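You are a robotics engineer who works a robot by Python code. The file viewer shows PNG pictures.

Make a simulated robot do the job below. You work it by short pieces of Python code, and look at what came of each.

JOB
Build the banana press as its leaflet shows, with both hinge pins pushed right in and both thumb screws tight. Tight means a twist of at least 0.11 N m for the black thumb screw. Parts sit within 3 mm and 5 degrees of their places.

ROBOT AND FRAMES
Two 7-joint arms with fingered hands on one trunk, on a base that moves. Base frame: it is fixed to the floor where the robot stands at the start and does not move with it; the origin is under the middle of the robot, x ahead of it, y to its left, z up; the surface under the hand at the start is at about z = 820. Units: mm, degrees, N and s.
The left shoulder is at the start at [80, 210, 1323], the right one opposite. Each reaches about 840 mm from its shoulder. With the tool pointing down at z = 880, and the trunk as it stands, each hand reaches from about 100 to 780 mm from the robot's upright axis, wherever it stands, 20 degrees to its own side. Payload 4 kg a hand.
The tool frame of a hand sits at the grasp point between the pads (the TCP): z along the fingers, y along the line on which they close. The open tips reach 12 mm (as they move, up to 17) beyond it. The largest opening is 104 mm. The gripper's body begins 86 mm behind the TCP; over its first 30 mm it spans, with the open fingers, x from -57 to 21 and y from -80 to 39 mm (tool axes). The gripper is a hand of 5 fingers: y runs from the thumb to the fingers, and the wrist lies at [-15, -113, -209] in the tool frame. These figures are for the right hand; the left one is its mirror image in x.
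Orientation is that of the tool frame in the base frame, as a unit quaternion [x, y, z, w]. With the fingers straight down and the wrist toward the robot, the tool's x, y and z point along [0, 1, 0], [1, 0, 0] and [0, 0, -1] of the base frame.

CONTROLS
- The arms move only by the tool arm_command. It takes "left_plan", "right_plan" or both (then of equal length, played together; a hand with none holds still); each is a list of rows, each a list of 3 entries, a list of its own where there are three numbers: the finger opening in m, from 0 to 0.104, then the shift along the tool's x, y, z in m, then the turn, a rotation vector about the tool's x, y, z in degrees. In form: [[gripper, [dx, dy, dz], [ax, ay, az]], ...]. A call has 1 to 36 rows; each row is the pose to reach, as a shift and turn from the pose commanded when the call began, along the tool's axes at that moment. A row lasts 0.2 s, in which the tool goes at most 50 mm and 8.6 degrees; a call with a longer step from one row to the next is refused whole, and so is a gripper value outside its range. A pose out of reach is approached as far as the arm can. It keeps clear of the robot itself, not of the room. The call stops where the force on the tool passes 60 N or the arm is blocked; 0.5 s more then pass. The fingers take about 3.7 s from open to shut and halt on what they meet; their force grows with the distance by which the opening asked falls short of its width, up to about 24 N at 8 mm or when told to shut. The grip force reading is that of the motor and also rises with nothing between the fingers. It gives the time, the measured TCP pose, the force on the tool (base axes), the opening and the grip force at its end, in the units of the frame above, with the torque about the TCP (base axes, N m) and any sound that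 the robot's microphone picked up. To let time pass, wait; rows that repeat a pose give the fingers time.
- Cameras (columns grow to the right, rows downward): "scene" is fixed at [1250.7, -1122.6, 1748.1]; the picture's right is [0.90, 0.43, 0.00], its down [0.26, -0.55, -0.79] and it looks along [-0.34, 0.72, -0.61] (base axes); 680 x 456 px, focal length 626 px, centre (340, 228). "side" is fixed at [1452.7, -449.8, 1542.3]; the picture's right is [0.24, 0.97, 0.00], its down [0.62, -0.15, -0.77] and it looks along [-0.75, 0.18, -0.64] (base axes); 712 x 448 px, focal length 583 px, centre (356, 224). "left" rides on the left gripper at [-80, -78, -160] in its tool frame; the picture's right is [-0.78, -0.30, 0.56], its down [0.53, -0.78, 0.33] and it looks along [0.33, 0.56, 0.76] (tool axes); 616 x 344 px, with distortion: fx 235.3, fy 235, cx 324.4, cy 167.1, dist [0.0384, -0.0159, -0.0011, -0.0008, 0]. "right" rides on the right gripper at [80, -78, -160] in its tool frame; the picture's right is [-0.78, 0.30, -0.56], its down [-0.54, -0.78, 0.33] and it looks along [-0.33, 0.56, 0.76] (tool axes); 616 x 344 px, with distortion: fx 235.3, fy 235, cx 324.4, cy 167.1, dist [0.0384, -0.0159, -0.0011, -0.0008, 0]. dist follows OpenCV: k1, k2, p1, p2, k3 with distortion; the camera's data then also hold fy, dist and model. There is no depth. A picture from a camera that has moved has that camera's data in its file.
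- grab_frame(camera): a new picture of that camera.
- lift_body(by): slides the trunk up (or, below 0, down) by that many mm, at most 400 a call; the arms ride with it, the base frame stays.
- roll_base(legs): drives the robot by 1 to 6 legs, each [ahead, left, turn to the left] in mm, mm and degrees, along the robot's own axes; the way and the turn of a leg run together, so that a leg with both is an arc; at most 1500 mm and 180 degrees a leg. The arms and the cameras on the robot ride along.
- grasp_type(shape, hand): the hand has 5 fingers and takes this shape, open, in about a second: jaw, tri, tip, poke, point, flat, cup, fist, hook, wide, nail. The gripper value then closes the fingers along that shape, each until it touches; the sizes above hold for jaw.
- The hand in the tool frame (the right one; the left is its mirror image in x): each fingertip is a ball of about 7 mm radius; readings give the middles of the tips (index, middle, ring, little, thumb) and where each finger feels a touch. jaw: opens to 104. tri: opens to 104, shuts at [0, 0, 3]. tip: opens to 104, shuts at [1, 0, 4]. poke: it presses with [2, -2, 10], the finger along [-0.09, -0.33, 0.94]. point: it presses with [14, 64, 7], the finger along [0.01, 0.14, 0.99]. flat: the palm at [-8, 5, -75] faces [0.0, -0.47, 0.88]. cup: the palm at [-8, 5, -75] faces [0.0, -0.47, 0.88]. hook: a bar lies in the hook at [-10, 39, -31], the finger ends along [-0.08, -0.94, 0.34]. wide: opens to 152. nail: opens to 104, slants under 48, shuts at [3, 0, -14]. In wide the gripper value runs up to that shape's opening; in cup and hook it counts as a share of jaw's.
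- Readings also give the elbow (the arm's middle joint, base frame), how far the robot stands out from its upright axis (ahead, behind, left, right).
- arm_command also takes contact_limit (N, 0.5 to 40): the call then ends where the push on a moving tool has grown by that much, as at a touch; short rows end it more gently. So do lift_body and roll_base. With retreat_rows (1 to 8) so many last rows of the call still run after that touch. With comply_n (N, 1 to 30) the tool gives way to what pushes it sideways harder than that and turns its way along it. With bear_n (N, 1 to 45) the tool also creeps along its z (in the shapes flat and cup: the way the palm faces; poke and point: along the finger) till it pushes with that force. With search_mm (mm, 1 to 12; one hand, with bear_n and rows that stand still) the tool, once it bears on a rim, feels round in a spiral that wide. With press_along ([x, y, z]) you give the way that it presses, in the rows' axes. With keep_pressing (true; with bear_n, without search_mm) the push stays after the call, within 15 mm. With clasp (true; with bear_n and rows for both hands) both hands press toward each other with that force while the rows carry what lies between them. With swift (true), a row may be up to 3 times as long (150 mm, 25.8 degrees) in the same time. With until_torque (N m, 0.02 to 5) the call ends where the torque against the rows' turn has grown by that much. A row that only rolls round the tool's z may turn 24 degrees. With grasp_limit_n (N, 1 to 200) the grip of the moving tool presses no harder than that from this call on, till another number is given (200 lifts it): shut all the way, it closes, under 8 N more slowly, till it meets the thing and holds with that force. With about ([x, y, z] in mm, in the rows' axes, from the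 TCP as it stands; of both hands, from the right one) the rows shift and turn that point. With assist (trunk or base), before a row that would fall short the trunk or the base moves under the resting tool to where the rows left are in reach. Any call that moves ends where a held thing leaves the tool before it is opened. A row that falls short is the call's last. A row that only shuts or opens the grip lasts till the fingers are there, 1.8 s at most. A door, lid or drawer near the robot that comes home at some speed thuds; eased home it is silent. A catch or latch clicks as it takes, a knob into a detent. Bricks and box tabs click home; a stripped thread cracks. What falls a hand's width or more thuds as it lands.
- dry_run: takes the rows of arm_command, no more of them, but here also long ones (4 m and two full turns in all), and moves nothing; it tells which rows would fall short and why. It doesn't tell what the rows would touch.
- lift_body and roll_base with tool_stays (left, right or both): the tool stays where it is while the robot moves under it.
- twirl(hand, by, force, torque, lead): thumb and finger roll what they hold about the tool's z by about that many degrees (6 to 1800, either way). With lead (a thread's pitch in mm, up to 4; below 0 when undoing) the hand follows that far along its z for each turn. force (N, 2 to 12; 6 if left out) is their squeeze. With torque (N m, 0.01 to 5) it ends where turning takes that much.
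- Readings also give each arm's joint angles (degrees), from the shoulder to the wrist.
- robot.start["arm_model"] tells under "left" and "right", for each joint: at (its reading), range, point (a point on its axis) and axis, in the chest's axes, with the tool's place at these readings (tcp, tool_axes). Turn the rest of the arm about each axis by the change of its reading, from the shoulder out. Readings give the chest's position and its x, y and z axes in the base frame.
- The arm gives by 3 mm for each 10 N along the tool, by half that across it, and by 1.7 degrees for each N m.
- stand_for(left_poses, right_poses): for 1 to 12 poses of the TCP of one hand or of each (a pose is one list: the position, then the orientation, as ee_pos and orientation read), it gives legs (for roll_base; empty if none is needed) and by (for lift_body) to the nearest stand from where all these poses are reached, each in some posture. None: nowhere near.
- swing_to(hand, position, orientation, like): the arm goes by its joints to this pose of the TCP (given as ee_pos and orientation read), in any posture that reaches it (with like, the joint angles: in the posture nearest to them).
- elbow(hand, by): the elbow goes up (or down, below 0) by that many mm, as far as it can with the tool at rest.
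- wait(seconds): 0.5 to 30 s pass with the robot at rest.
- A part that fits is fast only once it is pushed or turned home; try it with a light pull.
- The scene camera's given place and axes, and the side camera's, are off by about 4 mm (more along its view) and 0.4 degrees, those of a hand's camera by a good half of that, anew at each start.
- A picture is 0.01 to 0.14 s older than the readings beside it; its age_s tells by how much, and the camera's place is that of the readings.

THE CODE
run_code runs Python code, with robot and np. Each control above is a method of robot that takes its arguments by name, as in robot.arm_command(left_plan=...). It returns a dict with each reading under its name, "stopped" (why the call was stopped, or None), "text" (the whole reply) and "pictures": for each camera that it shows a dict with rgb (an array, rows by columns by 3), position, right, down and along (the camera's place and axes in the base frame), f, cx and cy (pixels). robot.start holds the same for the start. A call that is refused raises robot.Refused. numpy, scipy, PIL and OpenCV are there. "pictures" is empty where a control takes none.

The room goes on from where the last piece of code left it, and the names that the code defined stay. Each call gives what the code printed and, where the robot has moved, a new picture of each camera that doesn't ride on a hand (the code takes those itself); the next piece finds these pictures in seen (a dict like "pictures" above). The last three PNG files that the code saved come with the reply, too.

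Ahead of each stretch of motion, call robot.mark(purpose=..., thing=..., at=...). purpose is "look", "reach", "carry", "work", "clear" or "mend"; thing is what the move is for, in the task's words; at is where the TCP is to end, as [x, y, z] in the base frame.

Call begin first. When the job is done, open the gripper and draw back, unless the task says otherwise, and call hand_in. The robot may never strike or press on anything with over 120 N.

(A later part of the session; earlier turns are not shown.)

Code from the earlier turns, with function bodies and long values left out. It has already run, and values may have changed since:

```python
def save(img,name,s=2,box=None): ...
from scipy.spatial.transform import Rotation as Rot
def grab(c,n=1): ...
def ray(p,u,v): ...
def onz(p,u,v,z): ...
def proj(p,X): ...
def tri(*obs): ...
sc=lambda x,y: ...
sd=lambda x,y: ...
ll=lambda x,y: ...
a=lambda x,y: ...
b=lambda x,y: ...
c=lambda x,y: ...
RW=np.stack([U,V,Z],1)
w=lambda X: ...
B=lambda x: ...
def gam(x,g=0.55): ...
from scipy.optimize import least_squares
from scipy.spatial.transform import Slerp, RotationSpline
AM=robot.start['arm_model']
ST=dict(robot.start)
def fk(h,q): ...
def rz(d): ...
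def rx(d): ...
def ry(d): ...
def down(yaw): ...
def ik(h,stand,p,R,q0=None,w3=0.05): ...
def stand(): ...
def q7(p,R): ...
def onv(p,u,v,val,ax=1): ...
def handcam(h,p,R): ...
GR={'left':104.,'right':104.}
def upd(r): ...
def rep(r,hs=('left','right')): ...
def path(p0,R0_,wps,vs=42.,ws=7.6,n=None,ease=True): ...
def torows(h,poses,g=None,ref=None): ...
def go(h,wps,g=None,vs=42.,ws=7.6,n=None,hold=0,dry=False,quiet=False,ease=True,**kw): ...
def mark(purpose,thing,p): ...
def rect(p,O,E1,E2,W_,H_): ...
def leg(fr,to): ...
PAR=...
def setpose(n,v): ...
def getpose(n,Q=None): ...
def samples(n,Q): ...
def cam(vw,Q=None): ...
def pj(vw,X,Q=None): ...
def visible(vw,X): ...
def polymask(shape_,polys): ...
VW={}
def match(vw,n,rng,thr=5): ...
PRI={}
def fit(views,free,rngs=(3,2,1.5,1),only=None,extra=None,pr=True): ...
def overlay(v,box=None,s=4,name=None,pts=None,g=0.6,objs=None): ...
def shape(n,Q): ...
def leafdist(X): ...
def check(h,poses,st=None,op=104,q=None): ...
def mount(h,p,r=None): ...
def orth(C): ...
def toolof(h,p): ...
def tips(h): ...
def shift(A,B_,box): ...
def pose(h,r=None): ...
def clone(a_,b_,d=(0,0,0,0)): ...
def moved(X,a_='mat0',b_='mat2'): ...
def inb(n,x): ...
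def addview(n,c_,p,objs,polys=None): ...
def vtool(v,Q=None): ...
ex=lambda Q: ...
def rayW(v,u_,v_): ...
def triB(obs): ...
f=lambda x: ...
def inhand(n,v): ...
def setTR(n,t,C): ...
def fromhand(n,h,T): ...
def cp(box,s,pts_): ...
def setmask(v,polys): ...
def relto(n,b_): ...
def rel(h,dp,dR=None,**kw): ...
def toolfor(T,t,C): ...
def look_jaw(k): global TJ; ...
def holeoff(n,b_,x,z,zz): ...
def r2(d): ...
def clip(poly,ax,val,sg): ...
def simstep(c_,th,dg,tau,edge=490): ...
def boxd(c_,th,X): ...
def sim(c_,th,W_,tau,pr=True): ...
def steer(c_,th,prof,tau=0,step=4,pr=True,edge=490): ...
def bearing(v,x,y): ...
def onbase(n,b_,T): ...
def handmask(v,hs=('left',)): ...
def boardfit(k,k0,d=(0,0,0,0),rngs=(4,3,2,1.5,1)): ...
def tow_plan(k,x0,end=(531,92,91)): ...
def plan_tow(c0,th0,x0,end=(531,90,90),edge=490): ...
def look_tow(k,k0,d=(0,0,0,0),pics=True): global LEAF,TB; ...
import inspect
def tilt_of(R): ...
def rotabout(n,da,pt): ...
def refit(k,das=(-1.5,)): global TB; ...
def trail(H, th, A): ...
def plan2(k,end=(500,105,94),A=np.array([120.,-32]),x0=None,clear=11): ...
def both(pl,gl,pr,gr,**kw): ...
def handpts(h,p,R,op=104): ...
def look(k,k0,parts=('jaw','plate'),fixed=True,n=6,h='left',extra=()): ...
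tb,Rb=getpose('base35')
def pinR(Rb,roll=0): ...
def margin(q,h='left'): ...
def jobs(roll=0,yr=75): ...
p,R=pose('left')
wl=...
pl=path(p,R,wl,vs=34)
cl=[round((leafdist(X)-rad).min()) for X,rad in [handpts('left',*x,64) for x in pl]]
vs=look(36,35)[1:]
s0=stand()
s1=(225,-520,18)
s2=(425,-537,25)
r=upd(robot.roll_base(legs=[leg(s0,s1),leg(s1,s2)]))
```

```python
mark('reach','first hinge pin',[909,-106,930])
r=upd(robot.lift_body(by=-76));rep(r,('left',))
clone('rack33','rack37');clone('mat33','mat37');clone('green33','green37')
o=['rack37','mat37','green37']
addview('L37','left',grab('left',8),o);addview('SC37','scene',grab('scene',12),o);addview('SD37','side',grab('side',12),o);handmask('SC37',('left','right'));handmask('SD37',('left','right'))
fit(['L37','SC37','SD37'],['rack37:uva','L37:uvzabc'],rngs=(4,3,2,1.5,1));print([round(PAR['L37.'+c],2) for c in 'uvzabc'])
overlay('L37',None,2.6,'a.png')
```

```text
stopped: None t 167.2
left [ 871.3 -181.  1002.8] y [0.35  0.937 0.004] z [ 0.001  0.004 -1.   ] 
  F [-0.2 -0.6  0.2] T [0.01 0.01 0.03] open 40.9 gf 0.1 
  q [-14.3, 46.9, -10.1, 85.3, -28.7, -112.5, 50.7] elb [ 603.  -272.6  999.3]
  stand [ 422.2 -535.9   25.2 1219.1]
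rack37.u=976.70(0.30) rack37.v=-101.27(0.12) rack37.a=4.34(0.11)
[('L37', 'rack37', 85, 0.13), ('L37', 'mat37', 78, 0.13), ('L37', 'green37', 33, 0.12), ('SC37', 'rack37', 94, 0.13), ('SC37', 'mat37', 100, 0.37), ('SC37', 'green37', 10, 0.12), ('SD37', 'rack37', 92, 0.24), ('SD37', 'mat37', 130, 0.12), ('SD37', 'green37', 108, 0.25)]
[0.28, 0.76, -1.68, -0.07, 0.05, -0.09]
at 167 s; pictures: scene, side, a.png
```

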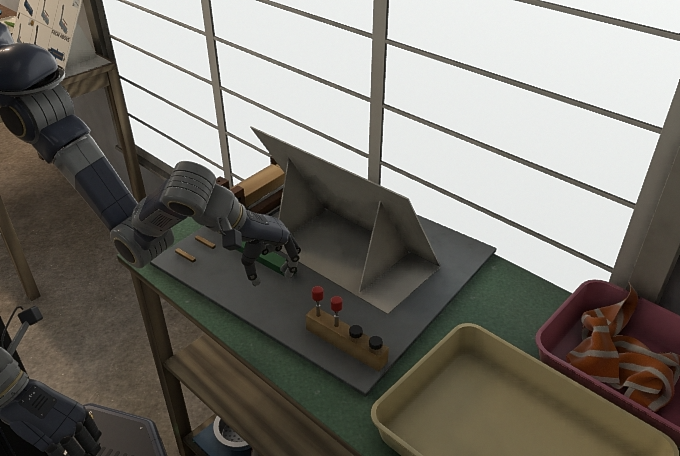

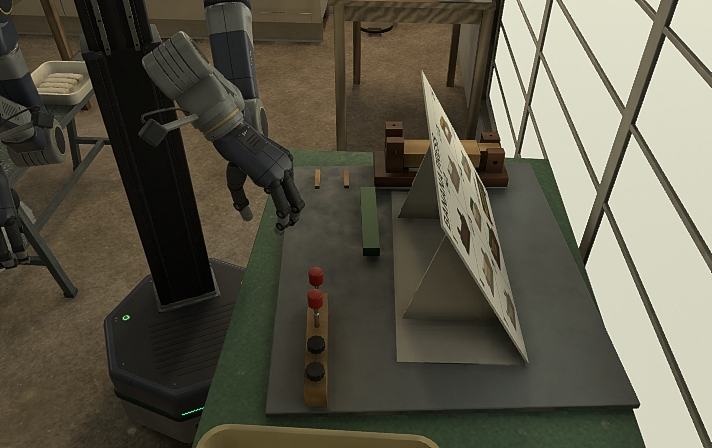

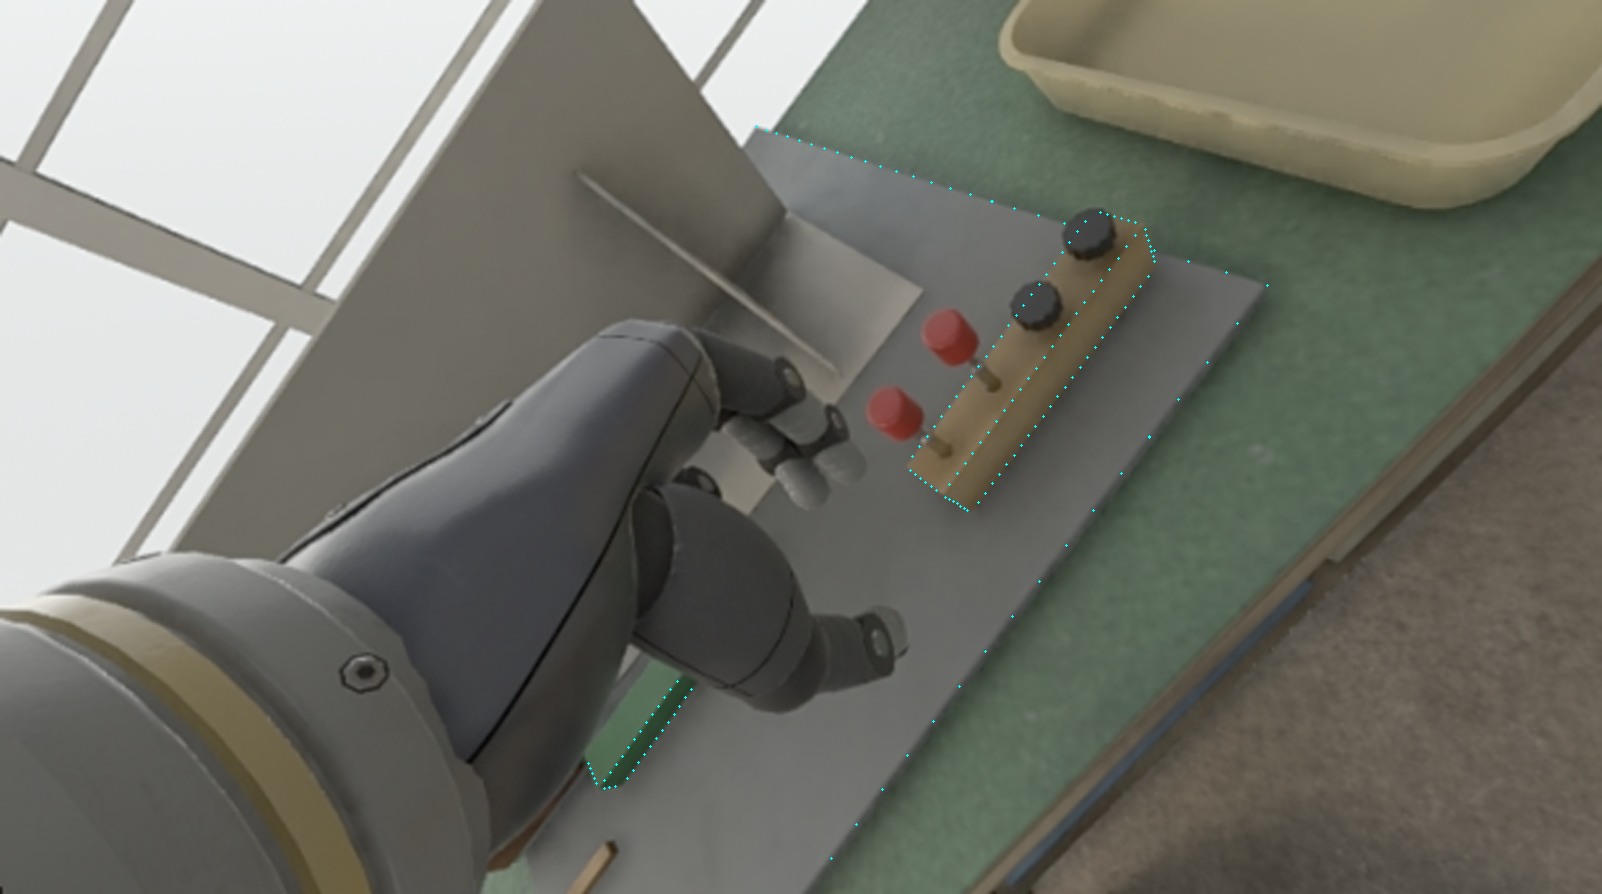

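```python
PAR.update(kr=12.,kh=24.,pr_=4.,pL=80.,sr=13.,sh=10.,tr=3.,sL=25.)
_samples0=samples;_shape1=shape
def isround(n): return n.startswith(('pin','scr'))
def rdims(n,Q): return (Q['kr'],Q['kh'],Q['pr_'],Q['pL']) if n.startswith('pin') else (Q['sr'],Q['sh'],Q['tr'],Q['sL'])
def shape(n,Q):
    if isround(n):
        r_,h_,_,_=rdims(n,Q);return [(-r_*.68,r_*.68,0,h_,-r_*.68,r_*.68)],[]
    return _shape1(n,Q)
def samples(n,Q,vw=None):
    if not isround(n): return _samples0(n,Q)
    t,R=getpose(n,Q);a=R[:,1];o=RW.T@cam(vw,Q)['position'];r_,h_,rs,L_=rdims(n,Q)
    d=o-t;e1=d-a*(d@a);D=np.linalg.norm(e1);e1/=D;e2=np.cross(a,e1);P=[];T=[]
    def arc(y,r,an):
        for x in an: P.append(t+a*y+r*(np.cos(x)*e1+np.sin(x)*e2));T.append(-np.sin(x)*e1+np.cos(x)*e2)
    def side(ys,r):
        x=np.arccos(r/D)
        for y in ys:
            for s in(1,-1): P.append(t+a*y+r*(np.cos(x)*e1+s*np.sin(x)*e2));T.append(a)
    up=d@a>0
    arc(h_ if up else 0,r_,np.radians(np.linspace(100,260,11)));arc(0 if up else h_,r_,np.radians([-80,-68,-56,-44,-32,32,44,56,68,80]))
    side(np.linspace(.15,.85,5)*h_,r_)
    if n.startswith('pin'): side(-np.linspace(24,74,16),rs)
    else: side(-np.linspace(9,L_-2,6),rs)
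    return np.array(P),np.array(T)
exec(inspect.getsource(match).replace('samples(n,PAR)','samples(n,PAR,vw)'))
SRC_overlay=inspect.getsource(overlay).replace('samples(n,PAR)','samples(n,PAR,vw)');exec(SRC_overlay)
SRC_fit=inspect.getsource(fit).replace("if n not in S:S[n]=samples(n,Q)[0]","if n not in S or isround(n):S[n]=samples(n,Q,vw)[0]");exec(SRC_fit)
def setp(n,t,a=0,b=0,c=90):
    for k,x in zip('uvzabc',[*t,a,b,c]): PAR[n+'.'+k]=float(x)
for n,x,z in(('pinA37',-68,915),('pinB37',-23,915),('scrA37',23,878.6),('scrB37',68,878.6)):
    setp(n,[*inb('rack37',(x,0,0))[:2],z])
    for v in('L37','SC37','SD37'): VW[v]['objs'].append(n)
V=['L37','SC37','SD37']
for k in('pinA37','pinB37'): PRI[k+'.b']=(0,2);PRI[k+'.c']=(90,2)
fit(V,['pinA37:uvz','pinB37:uvz'],rngs=(3,2),only=['pinA37','pinB37'],pr=False)
fit(V,['pinA37:uvzbc','pinB37:uvzbc','kr','kh','pr_'],rngs=(1.5,1,1),only=['pinA37','pinB37'])
fit(V,['scrA37:uvz','scrB37:uvz','sr','sh'],rngs=(3,2,1.5,1),only=['scrA37','scrB37'])
for n in('pinA37','pinB37','scrA37','scrB37'): print(n,relto(n,'rack37')[0])
overlay('L37',(320,70,460,210),8,'a.png');overlay('SC37',(295,275,405,385),9,'b.png');overlay('SD37',(285,260,350,410),7,'c.png')
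```

```text
pinA37.u=909.62(0.21) pinA37.v=-106.41(0.28) pinA37.z=915.32(0.99) pinA37.b=-0.07(0.54) pinA37.c=89.65(0.88) pinB37.u=954.58(0.19) pinB37.v=-102.73(0.21) pinB37.z=915.61(1.03) pinB37.b=-0.33(0.44) pinB37.c=90.13(0.47) kr=10.29(0.14) kh=23.20(1.05) pr_=3.66(0.16)
[('L37', 'pinA37', 36, 0.17), ('L37', 'pinB37', 36, 0.24), ('SC37', 'pinA37', 36, 0.24), ('SC37', 'pinB37', 35, 0.11), ('SD37', 'pinA37', 27, 0.13), ('SD37', 'pinB37', 37, 0.14)]
scrA37.u=999.52(0.19) scrA37.v=-99.07(0.19) scrA37.z=879.02(0.53) scrB37.u=1044.50(0.18) scrB37.v=-95.54(0.19) scrB37.z=879.05(0.52) sr=12.63(0.13) sh=8.36(0.66)
[('L37', 'scrA37', 31, 0.25), ('L37', 'scrB37', 30, 0.15), ('SC37', 'scrA37', 31, 0.13), ('SC37', 'scrB37', 31, 0.11), ('SD37', 'scrA37', 31, 0.13), ('SD37', 'scrB37', 31, 0.14)]
pinA37 [-67.27  -0.05  84.23]
pinB37 [-22.16   0.21  84.52]
scrA37 [22.92  0.47 47.94]
scrB37 [68.04  0.58 47.96]
at 167 s; pictures: a.png, b.png, c.png
```

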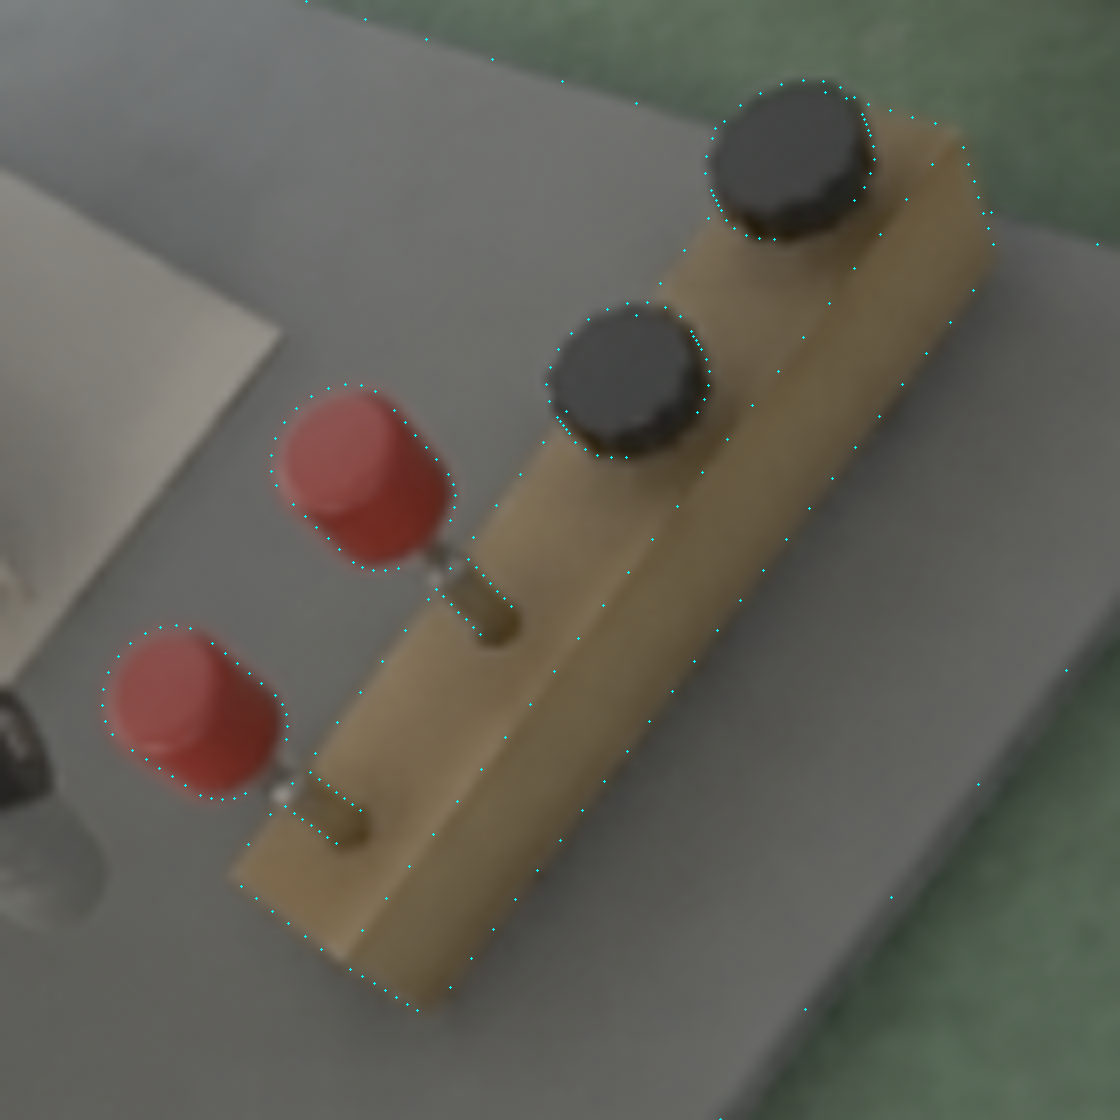

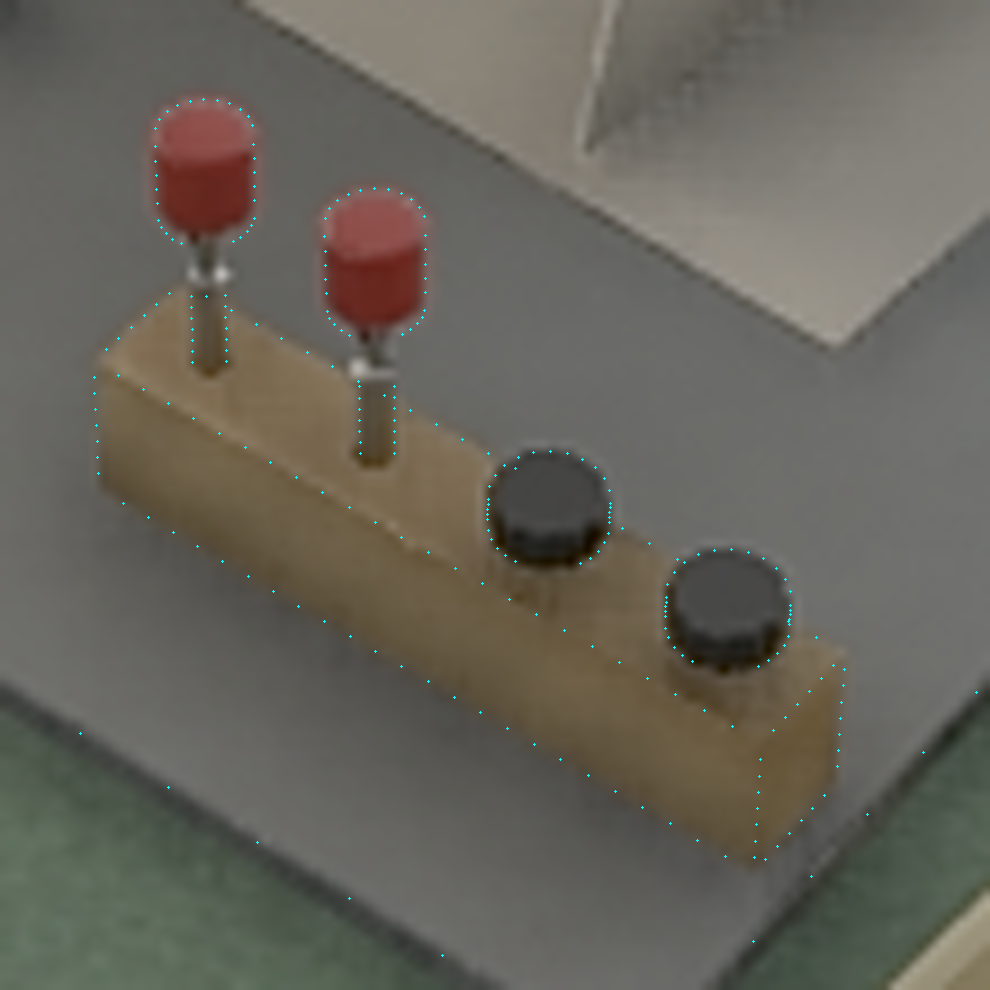

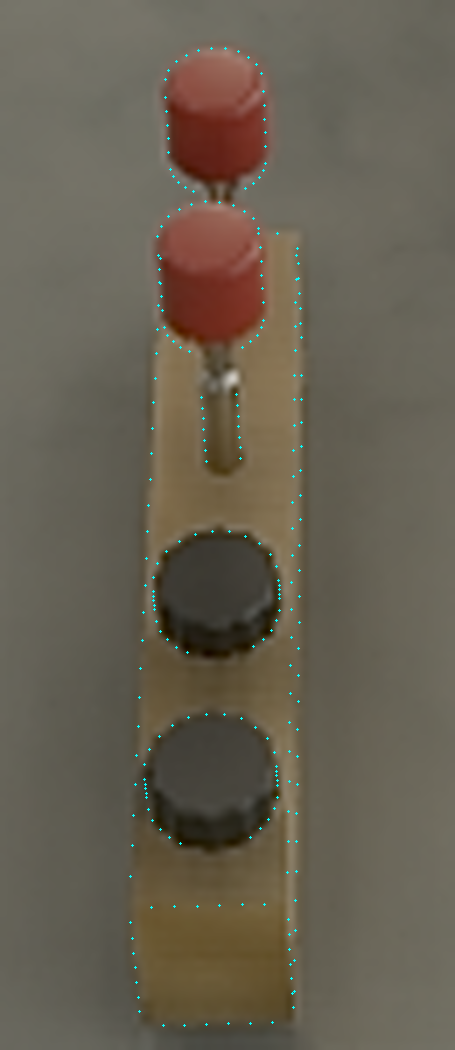

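```python
PAR['kh']=20;PAR['pinA37.z']=PAR['pinB37.z']=917.5
fit(V,['pinA37:uvzbc','pinB37:uvzbc','kr','kh','pr_'],rngs=(2,1.5,1,1),only=['pinA37','pinB37'])
overlay('L37',(320,105,400,190),10,'a.png')
tb,Rb=getpose('base35')
pA=getpose('pinA37')[0]+[0,0,PAR['kh']/2+3.5]
def carry1(x=100,zz=26.3,roll=12,p0=None,R0=None):
    Rp=pinR(Rb,roll);R0=down(80) if R0 is None else R0;p0=pA+[0,0,50] if p0 is None else p0
    sl=Slerp([0,1],Rot.from_matrix([R0,Rp]));f=lambda s:sl(s).as_matrix()
    pre=inb('base35',(x,45.4+80+13+12,zz))
    return [(p0+[-40,0,25],R0),(np.array([660,-90,1045.]),f(.05)),(np.array([480,-30,1055.]),f(.3)),(np.array([370,70,1010.]),f(.65)),(pre+[-8,-35,30],f(.92)),(pre,Rp)]
for roll in(0,15):
    pl=path(pA+[0,0,50],down(80),carry1(roll=roll));print(len(pl));q=check('left',[(pA,down(80))]+pl[::2]+pl[-1:],op=22)
```

```text
pinA37.u=909.54(0.19) pinA37.v=-106.42(0.22) pinA37.z=918.78(0.52) pinA37.b=-0.20(0.49) pinA37.c=89.68(0.80) pinB37.u=954.54(0.17) pinB37.v=-102.78(0.18) pinB37.z=918.84(0.51) pinB37.b=-0.32(0.38) pinB37.c=90.15(0.41) kr=10.41(0.13) kh=19.62(0.63) pr_=3.68(0.14)
[('L37', 'pinA37', 46, 0.24), ('L37', 'pinB37', 45, 0.23), ('SC37', 'pinA37', 44, 0.19), ('SC37', 'pinB37', 46, 0.12), ('SD37', 'pinA37', 30, 0.13), ('SD37', 'pinB37', 46, 0.13)]
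21
[ 910. -106.  932.] [-10.  48.  -6.  65. -30. -98.  62.] 0.0 elb [ 609. -255. 1006.] leaf hand/arm 138.0 242.0 maxv -56.0 minz 921.0 944.0
[ 894. -106.  993.] [ -10.   52.   -6.   71.  -31. -106.   55.] 0.0 elb [ 623. -250. 1021.] leaf hand/arm 116.0 248.0 maxv -56.0 minz 982.0 959.0
[ 825. -105. 1020.] [  -8.   46.   -5.   91.  -33. -115.   46.] 0.0 elb [ 598. -249.  997.] leaf hand/arm 111.0 247.0 maxv -55.0 minz 1009.0 935.0
[ 743.  -99. 1036.] [ -20.   41.   17.  110.  -47. -115.   27.] 0.0 elb [ 587. -300.  980.] leaf hand/arm 104.0 257.0 maxv -49.0 minz 1024.0 918.0
[ 660.  -90. 1045.] [ -25.   40.   33.  126.  -51. -115.    9.] 0.0 elb [ 586. -323.  979.] leaf hand/arm 92.0 254.0 maxv -39.0 minz 1033.0 917.0
[ 579.  -71. 1051.] [ -21.   47.   54.  141.  -41. -115.  -13.] 0.0 elb [ 617. -311. 1005.] leaf hand/arm 71.0 241.0 maxv -20.0 minz 1038.0 943.0
[ 501.  -41. 1055.] [   2.   79.   80.  140.  -44. -115.  -59.] 0.0 elb [ 676. -196. 1159.] leaf hand/arm 73.0 195.0 maxv 10.0 minz 1041.0 1097.0
[ 435.   -1. 1048.] [  34.   99.  100.  126.  -54. -115.  -83.] 0.0 elb [ 575.  -68. 1270.] leaf hand/arm 121.0 149.0 maxv 50.0 minz 1032.0 1159.0
[ 382.   49. 1022.] [  56.   97.  116.  105.  -54. -115.  -80.] 0.0 elb [ 467.  -21. 1267.] leaf hand/arm 164.0 147.0 maxv 99.0 minz 1004.0 1116.0
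[355. 106. 982.] [  67.   85.  122.   81.  -42. -115.  -65.] 0.0 elb [ 409.  -11. 1206.] leaf hand/arm 191.0 136.0 maxv 155.0 minz 947.0 1032.0
[343. 165. 924.] [  77.   69.  122.   49.  -26. -107.  -48.] 0.0 elb [ 362.  -31. 1122.] leaf hand/arm 205.0 155.0 maxv 213.0 minz 875.0 931.0
[351. 204. 891.] [ 86.  57. 112.  21. -12. -95. -38.] 0.0 elb [ 330.  -66. 1064.] leaf hand/arm 196.0 199.0 maxv 251.0 minz 826.0 869.0
[351. 204. 891.] [ 85.  55. 101.  21.   0. -96. -36.] 0.0 elb [ 337.  -72. 1051.] leaf hand/arm 196.0 197.0 maxv 251.0 minz 826.0 867.0
21
[ 910. -106.  932.] [-10.  48.  -6.  65. -30. -98.  62.] 0.0 elb [ 609. -255. 1006.] leaf hand/arm 138.0 242.0 maxv -56.0 minz 921.0 944.0
[ 894. -106.  993.] [ -10.   52.   -6.   71.  -31. -106.   55.] 0.0 elb [ 623. -250. 1021.] leaf hand/arm 116.0 248.0 maxv -56.0 minz 982.0 959.0
[ 825. -105. 1020.] [  -7.   46.   -5.   91.  -33. -115.   46.] 0.0 elb [ 598. -248.  997.] leaf hand/arm 111.0 247.0 maxv -55.0 minz 1009.0 935.0
[ 743.  -99. 1036.] [ -19.   40.   16.  110.  -46. -115.   27.] 0.0 elb [ 585. -298.  979.] leaf hand/arm 105.0 257.0 maxv -49.0 minz 1024.0 917.0
[ 661.  -90. 1045.] [ -25.   39.   32.  126.  -50. -115.    9.] 0.0 elb [ 582. -321.  976.] leaf hand/arm 92.0 254.0 maxv -40.0 minz 1034.0 914.0
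[ 580.  -72. 1051.] [ -20.   43.   53.  142.  -37. -115.  -12.] 0.0 elb [ 604. -310.  993.] leaf hand/arm 72.0 243.0 maxv -22.0 minz 1039.0 931.0
[ 502.  -41. 1055.] [   2.   80.   83.  142.  -41. -115.  -64.] 0.0 elb [ 677. -195. 1165.] leaf hand/arm 73.0 195.0 maxv 8.0 minz 1042.0 1103.0
[ 435.   -1. 1048.] [  37.  102.  105.  127.  -54. -115.  -93.] 0.0 elb [ 559.  -62. 1288.] leaf hand/arm 120.0 161.0 maxv 48.0 minz 1034.0 1159.0
[ 382.   49. 1022.] [  61.  100.  123.  104.  -56. -115.  -92.] 0.0 elb [ 441.  -20. 1284.] leaf hand/arm 163.0 173.0 maxv 98.0 minz 1008.0 1105.0
[355. 106. 981.] [  73.   88.  131.   78.  -47. -115.  -79.] 0.0 elb [ 377.  -12. 1220.] leaf hand/arm 190.0 169.0 maxv 155.0 minz 952.0 1016.0
[343. 165. 924.] [  82.   68.  130.   42.  -30. -108.  -61.] 0.0 elb [ 335.  -38. 1118.] leaf hand/arm 205.0 182.0 maxv 214.0 minz 861.0 908.0
[351. 204. 891.] [ 97.  53. 116.   2. -15. -91. -51.] 4.5 elb [ 292.  -95. 1044.] leaf hand/arm 196.0 248.0 maxv 254.0 minz 797.0 845.0
[351. 204. 891.] [ 97.  52. 104.   2.  -2. -91. -50.] 4.5 elb [ 296.  -97. 1040.] leaf hand/arm 196.0 246.0 maxv 254.0 minz 797.0 844.0
at 167 s; pictures: a.png
```

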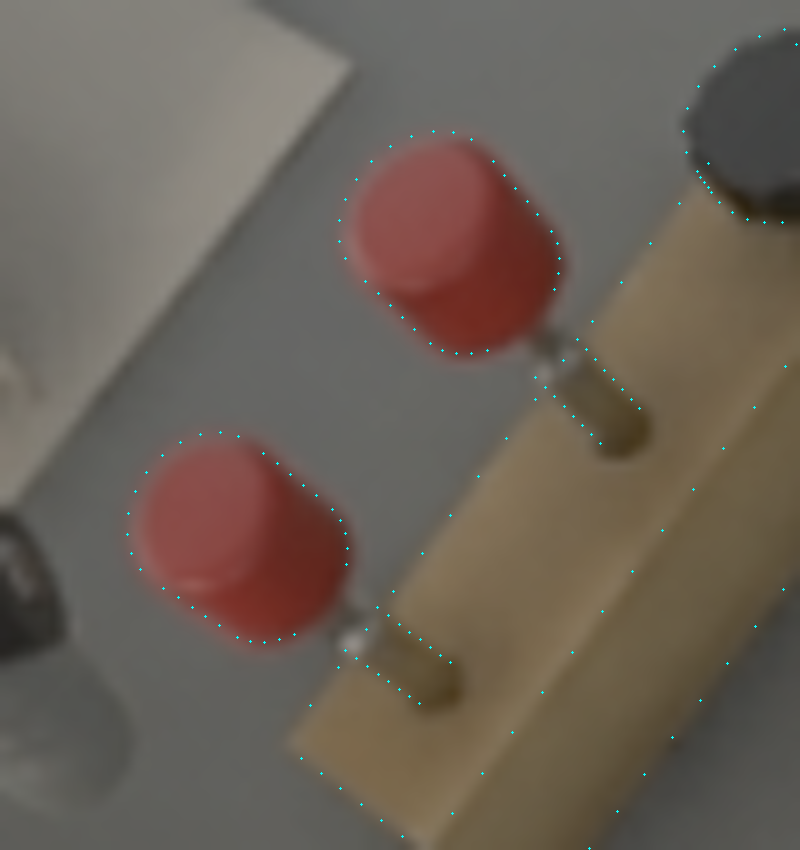

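```python
from scipy.interpolate import CubicSpline
def fkW(h,q,st=None):
    u,v,hd,zc=st or stand();Rc=rz(hd);tc=np.array([u,v,zc])+Rc@np.array([3,0,0.]);P_,R_,ps,ax=fk(h,q)
    return Rc@P_+tc,Rc@R_,(ps@Rc.T+tc)[[1,3,5]]
def boxdist(X,t,R,b_):
    L_=(X-t)@R;lo=np.array(b_[::2]);hi=np.array(b_[1::2]);d=np.maximum(lo-L_,L_-hi)
    return np.linalg.norm(np.clip(d,0,None),axis=1)+np.minimum(d.max(1),0)
def obstacles(b_='base35',r_='rack37',pinsin=True):
    tb,Rb=getpose(b_);tr,Rr=getpose(r_);I=np.eye(3);Z=np.zeros(3)
    return [('table',Z,I,(396,1500,-240,356,700,821)),('board',Z,I,(445,1070,-200,350,700,840)),('press',tb,Rb,(-139,129,-50,50,-30,0)),('posts',tb,Rb,(-117,117,-36,46,0,72)),('rack',tr,Rr,(-88,88,-16,16,0,57)),('stand',Z,I,(640,900,12,90,800,1020))]+([('pinB',tr,Rr,(-34,-11,-11,11,0,108))] if pinsin else [])
OBS=obstacles()
def clear_(h,p,R,J,op,held):
    X,rad=handpts(h,p,R,op);A=np.vstack([np.linspace(J[0],J[1],5)[2:],np.linspace(J[1],J[2],6)[1:-1]]);X=np.vstack([X,A]);rad=np.r_[rad,45,45,62,42,38,38,38]
    if held is not None: X=np.vstack([X,held[:,:3]@R.T+p]);rad=np.r_[rad,held[:,3]]
    return np.array([(leafdist(X)-rad).min()]+[(boxdist(X,*o[1:])-rad).min() for o in OBS])
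def jplan(q0,q1,held=None,op=24,h='left',want=45,m=3,N=22,init=None):
    q0=np.array(q0,float);q1=np.array(q1,float);rg=np.array(AM[h]['range']);s=np.linspace(0,1,N);ks=np.linspace(0,1,m+2)
    c0=clear_(h,*fkW(h,q0),op,held);c1=clear_(h,*fkW(h,q1),op,held)
    need=np.minimum(want,np.minimum(c0[None]+s[:,None]*150,c1[None]+(1-s[:,None])*150))
    def Qs(x,s=s): return CubicSpline(ks,np.vstack([q0,x.reshape(m,7),q1]),bc_type='natural')(s)
    def res(x):
        Q_=Qs(x);F=[fkW(h,q) for q in Q_];P=np.array([f[0] for f in F]);Rq=Rot.from_matrix([f[1] for f in F])
        C=np.array([clear_(h,*f,op,held) for f in F])
        return np.r_[np.diff(Q_,axis=0).ravel()*.15,np.diff(P,axis=0).ravel()*.04,np.degrees((Rq[:-1].inv()*Rq[1:]).as_rotvec()).ravel()*.25,np.clip(need-C,0,None).ravel()*.5,np.clip(12-np.minimum(Q_-rg[:,0],rg[:,1]-Q_),0,None).ravel()*.5]
    x0=np.linspace(q0,q1,m+2)[1:-1].ravel() if init is None else np.ravel(init)
    so=least_squares(res,x0,max_nfev=40,diff_step=None,x_scale=10.);Q_=Qs(so.x,np.linspace(0,1,13));F=[fkW(h,q) for q in Q_]
    print('cost',so.cost.round(1),['leaf']+[o[0] for o in OBS])
    for q,f in zip(Q_,F): print(f[0].round(),f[1][:,2].round(2),q.round(),clear_(h,*f,op,held).round())
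    return [(f[0],f[1]) for f in F],Q_
PINH=np.array([[0,0,z,5.] for z in(30,60,95)])
qa=ik('left',stand(),pA+[0,0,48],down(72),ST['left_joint angles'])[0]
for roll in(0,-15,-25):
    print(roll,[ik('left',stand(),inb('base35',(100,y,26.3)),pinR(Rb,roll),[80,45,35,30,60,-85,-25])[:2] for y in(148,58)])
Rp=pinR(Rb,-15);pre=inb('base35',(100,150,26.3));qb=ik('left',stand(),pre,Rp,[80,45,35,30,60,-85,-25])[0]
import time;t0=time.time()
W1,Q1=jplan(qa,qb,PINH,init=[[5,10,5,120,-10,-90,20],[45,-5,20,135,20,-90,-10],[85,20,30,90,50,-90,-25]]);print(time.time()-t0)
```

```text
0 [(array([ 91.,  44.,  33.,  22.,  65., -89., -26.]), 0.0), (array([ 73.,  34.,  35.,  40.,  73., -82., -20.]), 0.0)]
-15 [(array([ 88.,  42.,  31.,  33.,  60., -89.,  -7.]), 0.0), (array([ 72.,  32.,  33.,  48.,  65., -81.,  -0.]), 0.0)]
-25 [(array([ 87.,  42.,  30.,  37.,  55., -89.,   5.]), 0.0), (array([ 72.,  33.,  31.,  51.,  60., -82.,  12.]), 0.0)]
cost 105.4 ['leaf', 'table', 'board', 'press', 'posts', 'rack', 'stand', 'pinB']
[ 912. -107.  982.] [ 0.02 -0.   -1.  ] [  -9.   51.   -6.   71.  -27. -100.   51.] [114.  61.  42. 213. 204.  -6.  68.  25.]
[ 865. -111.  992.] [ 0.19 -0.08 -0.98] [  -2.   40.   -8.   92.  -19. -101.   50.] [111.  73.  54. 180. 178.   8.  69.  55.]
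[ 800. -114.  998.] [ 0.32 -0.17 -0.93] [   6.   29.   -6.  111.   -8. -102.   48.] [107.  65.  54. 169. 175.  58.  66. 109.]
[ 715. -103.  994.] [ 0.42 -0.26 -0.87] [  17.   17.    1.  126.    7. -103.   41.] [ 91.  47.  46. 171. 138. 132.  45. 184.]
[609. -82. 983.] [ 0.53 -0.26 -0.81] [  33.    5.   16.  135.   27. -103.   30.] [ 78.  58.  61. 115.  58. 225.  49. 279.]
[502. -74. 975.] [ 0.62 -0.15 -0.77] [  49.   -5.   34.  137.   46. -103.   16.] [124.  76.  57.  68.  49. 322. 122. 376.]
[414. -74. 971.] [ 0.68  0.03 -0.73] [  63.   -9.   47.  133.   60. -104.    6.] [199.  75.  56.  50.  58. 405. 177. 459.]
[356. -54. 963.] [ 0.73  0.17 -0.66] [  72.   -4.   51.  124.   63. -104.    1.] [213.  74.  58.  46.  44. 453. 215. 504.]
[327.  -4. 952.] [ 0.8   0.21 -0.56] [  76.    7.   47.  110.   60. -104.   -0.] [195.  47.  59.  61.  55. 440. 231. 493.]
[322.  64. 943.] [ 0.88  0.16 -0.45] [  79.   19.   42.   92.   55. -102.   -0.] [163.  47.  43.  57.  50. 442. 229. 495.]
[327. 124. 930.] [ 0.94  0.09 -0.32] [ 82.  28.  37.  73.  54. -99.  -1.] [138.  65.  61.  46.  36. 455. 222. 506.]
[338. 170. 911.] [ 0.98  0.05 -0.17] [ 85.  36.  34.  53.  56. -94.  -4.] [121.  69.  52.  32.  19. 474. 219. 523.]
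[355. 202. 888.] [ 1.    0.03 -0.  ] [ 88.  42.  31.  32.  59. -89.  -7.] [107.  57.  43.  19.  -0. 495. 217. 542.]
5.952510833740234
at 167 s; pictures: none, as the robot has not moved
```

```python
dv=vtool('L37')[0]-pose('left')[0];print(dv.round(2))
pA=getpose('pinA37')[0]+[0,0,15.5];Rg=down(72)
pg=pA-dv*.6+Rg@[0,-1.,0]
mark('reach','first hinge pin',pg)
r=go('left',[(pg+[-8,-16,46],down(71.5)),(pg+[0,0,22],Rg),(pg,Rg)],g=34,vs=22)
addview('L38','left',grab('left',8),['rack37','mat37','pinA37','pinB37','scrA37','scrB37'])
fit(['L38'],['L38:uvzabc'],rngs=(3,2,1.5,1));p,R=vtool('L38');print('pin in tool',(R.T@(getpose('pinA37')[0]-p)).round(2),ST['left_fingertips'])
overlay('L38',(260,110,460,300),6,'a.png')
```

```text
[ 0.44 -1.48  0.35]
stopped: None t 169.1
left [ 909.1 -104.6  935.1] y [ 0.307  0.952 -0.002] z [-0.004 -0.001 -1.   ] 
  F [-0.1 -0.2 -0.7] T [-0.02  0.01 -0.02] open 34.1 gf 0.1 
  q [-8.5, 47.2, -6.9, 68.1, -26.8, -94.9, 53.6] elb [ 598.  -253.6 1000.3]
  > left joints allow a turn about the tool's z of: [150.0, -60.0]
  stand [ 422.2 -535.9   25.2 1219.1]

[('L38', 'rack37', 84, 0.11), ('L38', 'mat37', 47, 0.12), ('L38', 'pinA37', 41, 0.25), ('L38', 'pinB37', 42, 0.24), ('L38', 'scrA37', 31, 0.12), ('L38', 'scrB37', 31, 0.23)]
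pin in tool [-0.25 -0.5  16.79] [[-9.3, 24.5, 4.1], [9.6, 23.8, 4.4], [25.1, -7.9, -54.6], [35.3, -7.5, -62.0], [-0.5, -24.9, 3.3]]
at 169 s; pictures: scene, side, a.png
```

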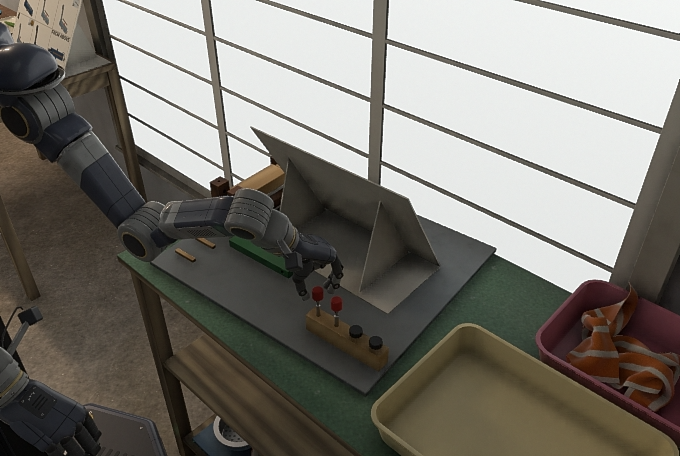

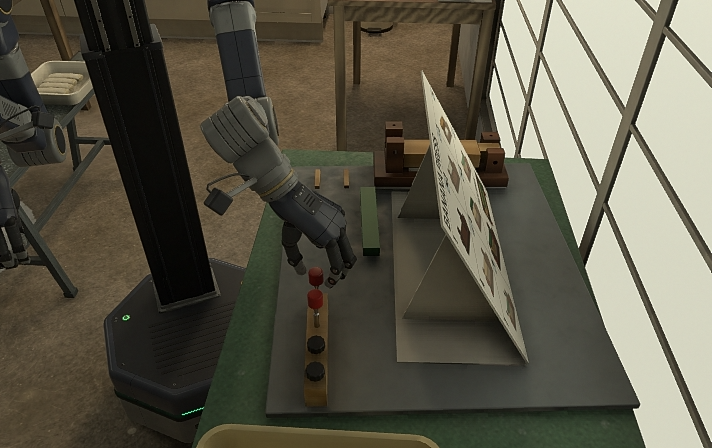

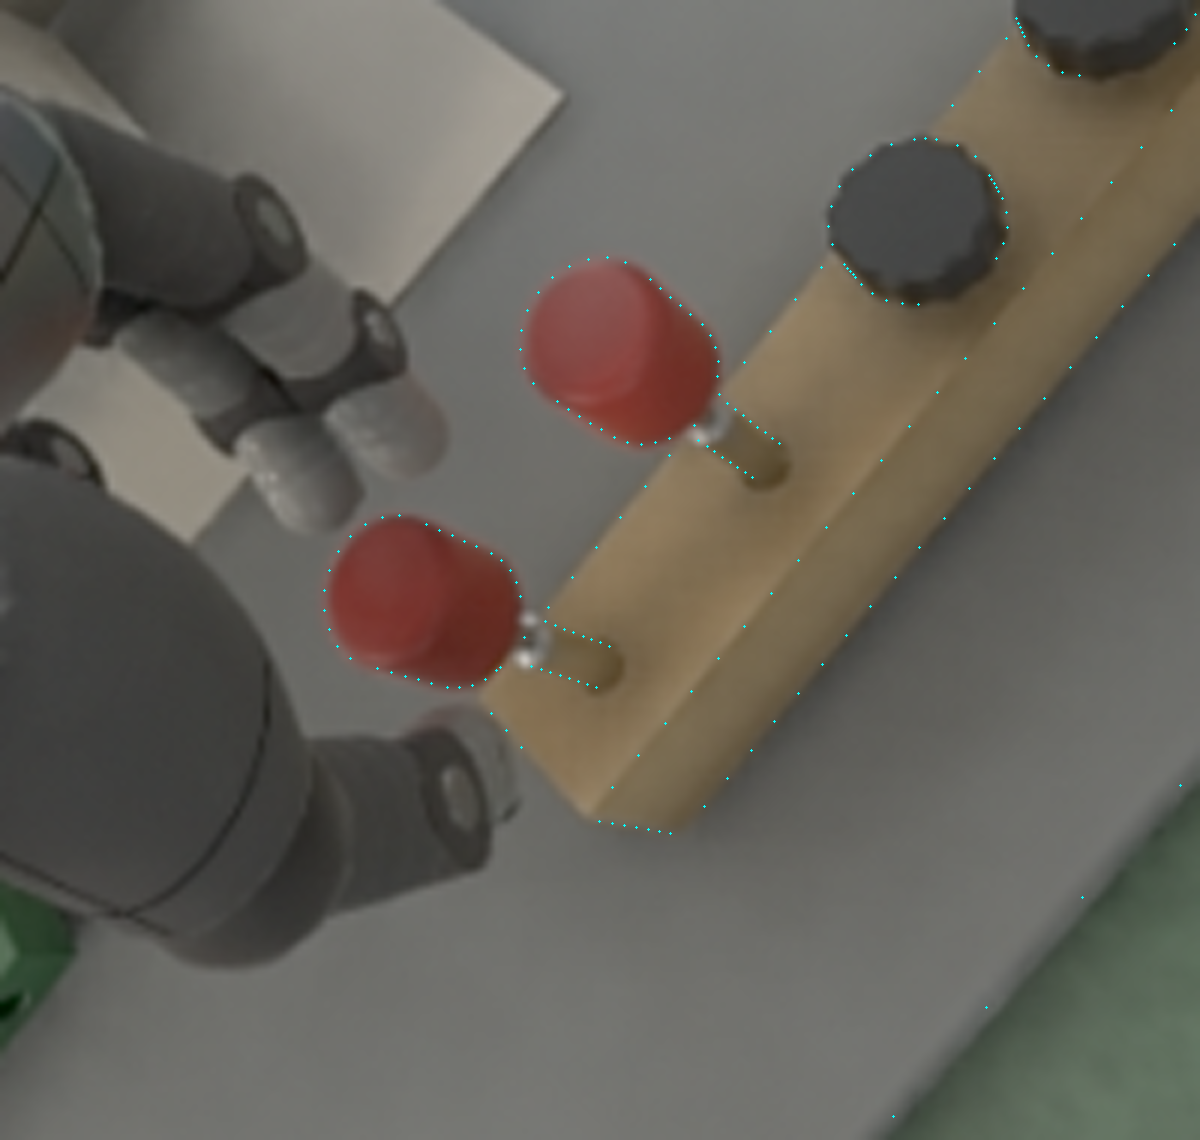

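```python
p,R=pose('left');p2=p+R@[-.2,-1.4,1.0]
r=upd(robot.arm_command(left_plan=torows('left',[(p2,R)]*3,[29,8,8]),grasp_limit_n=18));GR['left']=8;rep(r,('left',));print(ST['left_fingertips'])
def pinlook(k,n0,n1,objs,fixed=True):
    clone(n0,n1);addview(f'L{k}','left',grab('left',8),objs+[n1]);vs=[f'L{k}']
    if fixed:
        addview(f'SC{k}','scene',grab('scene',10),objs+[n1]);addview(f'SD{k}','side',grab('side',10),objs+[n1]);vs+=[f'SC{k}',f'SD{k}']
    return vs
def pintool(n,v):
    p,R=vtool(v);t,C=getpose(n);a=-R.T@C[:,1];o=R.T@(t-p);print(n,'origin in tool',o.round(2),'axis tilt x,y deg',np.degrees(a[:2]).round(2),'tip',(o+a*rdims(n,PAR)[3]).round(2));return o,a
vs=pinlook(39,'pinA37','pinA39',['rack37','mat37','pinB37','scrA37','scrB37'],False)
fit(vs,['L39:uvzabc'],rngs=(3,2,1),only=['rack37','mat37','pinB37','scrA37','scrB37'],pr=False)
fit(vs,['pinA39:uvbc'],rngs=(2,1.5,1),only=['pinA39']);pintool('pinA39','L39')
overlay('L39',(260,110,460,300),6,'a.png')
```

```text
stopped: None t 170.7
left [ 908.9 -106.6  933.4] y [ 0.307  0.952 -0.001] z [-0.004  0.001 -1.   ] 
  F [-0.6 -0.1 -0.3] T [ 0.01 -0.02 -0.03] open 15.4 gf 17.5 
  q [-8.6, 46.9, -7.0, 68.2, -26.9, -94.8, 53.8] elb [ 596.  -253.1  999.6]
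  > left_mean force: [0.36, 0.12, 0.32]
  > left_touch: [[-6.6, 10.1, 4.0], [5.9, 10.0, 3.8], -, -, [-1.1, -9.2, 2.2]]
  > right_mean force: [0.23, 0.09, 0.01]
  > left joints allow a turn about the tool's z of: [150.0, -60.0]
  stand [ 422.2 -535.9   25.2 1219.1]
[[-8.6, 15.1, 5.5], [9.6, 12.7, 2.7], [25.3, -5.3, -61.5], [35.7, -6.0, -66.7], [0.2, -14.1, 1.5]]
pinA39.u=909.98(0.29) pinA39.v=-106.37(0.67) pinA39.b=1.39(1.51) pinA39.c=90.29(3.21)
[('L39', 'pinA39', 40, 0.25)]
pinA39 origin in tool [-0.43  1.03 14.61] axis tilt x,y deg [ 1.24 -0.01] tip [ 1.3   1.02 94.59]
at 171 s; pictures: scene, side, a.png
```

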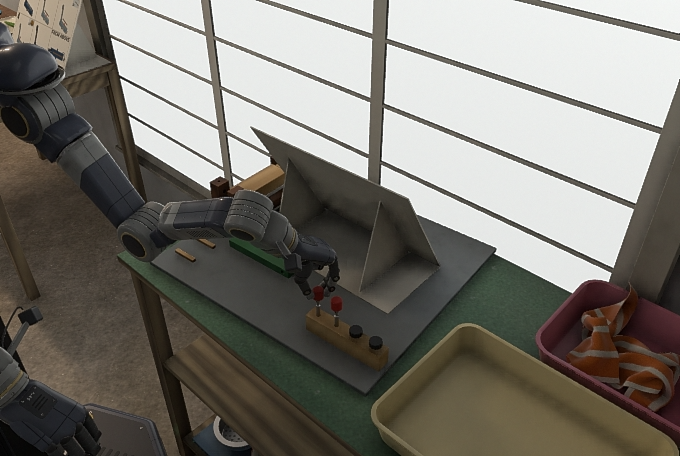

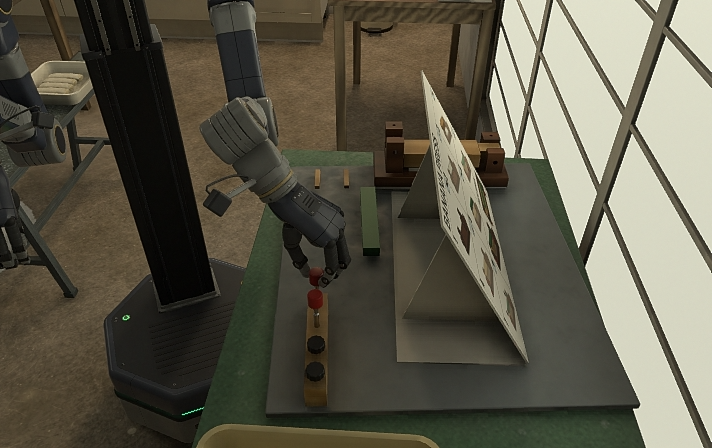

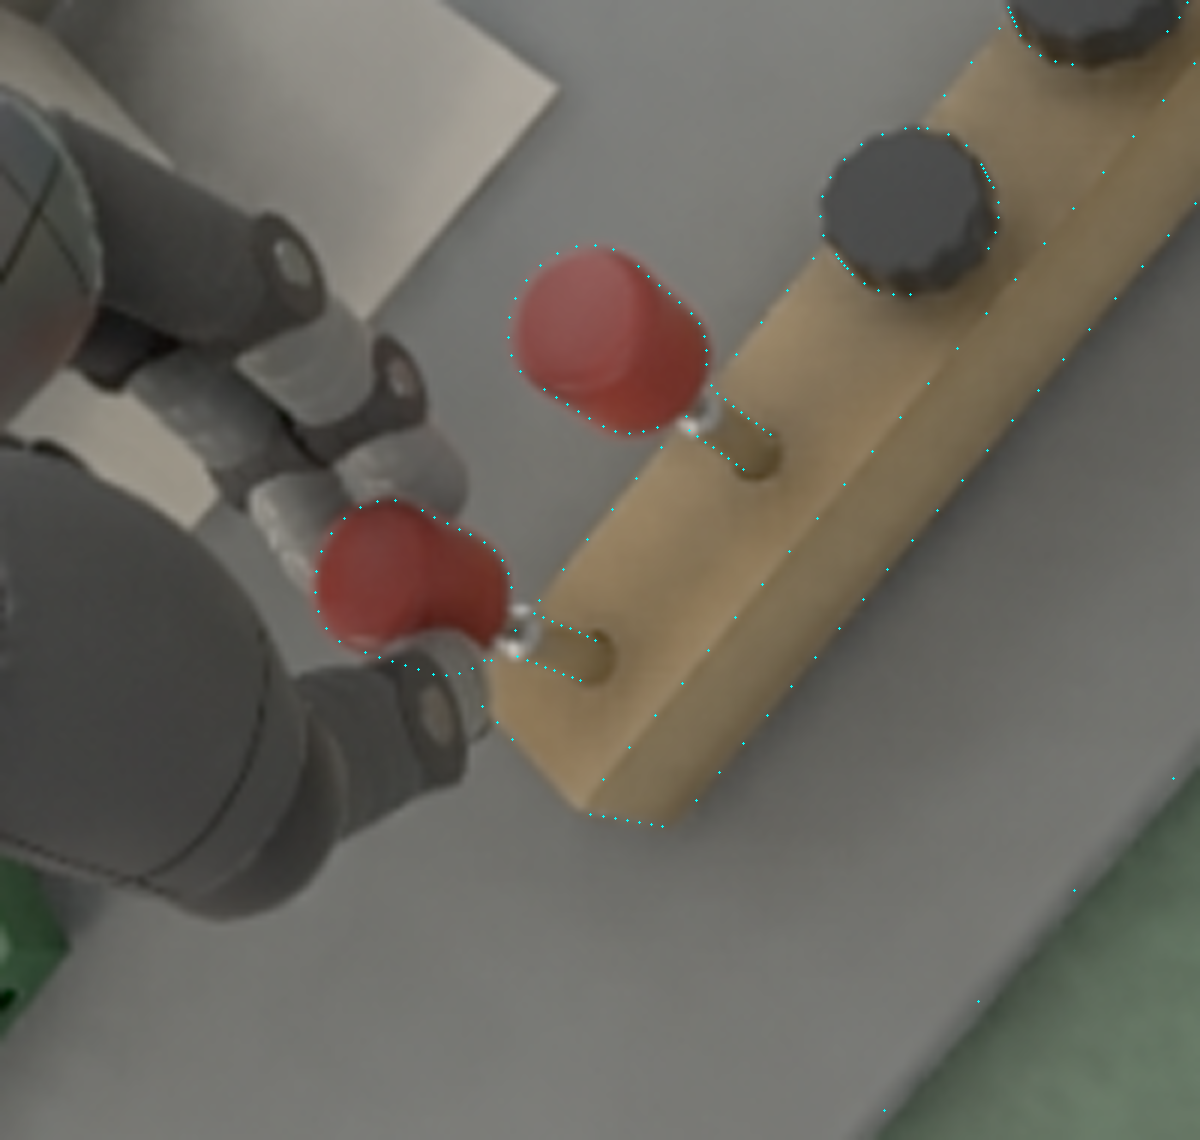

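```python
mark('carry','first hinge pin',inb('base35',(100,150,26.3)))
r=rel('left',[0,0,52],vs=11,hold=1)
oo=['rack37','mat37','pinB37','scrA37','scrB37']
vs=pinlook(40,'pinA39','pinA40',oo);PAR['pinA40.z']+=52
fit(vs[:1],['L40:uvzabc'],rngs=(3,2,1),only=oo,pr=False)
overlay('L40',(290,150,440,270),8,'a.png');overlay('SC40',(295,250,355,330),12,'b.png');overlay('SD40',(285,235,345,315),12,'c.png')
```

```text
stopped: None t 172.5
left [ 909.2 -107.6  984.8] y [ 0.306  0.952 -0.001] z [-0.004 -0.    -1.   ] 
  F [ 0.2 -0.5 -0.4] T [-0.06 -0.02  0.  ] open 15.9 gf 17.9 
  q [-8.9, 52.2, -6.7, 70.1, -26.9, -101.1, 50.3] elb [ 615.8 -245.6 1017.5]
  > left_touch: [[-5.7, 11.2, 4.9], [6.2, 9.9, 4.5], -, -, [-0.8, -8.6, 1.7]]
  > left joints allow a turn about the tool's z of: [150.0, -70.0]
  stand [ 422.2 -535.9   25.2 1219.1]
at 173 s; pictures: scene, side, a.png, b.png, c.png
```

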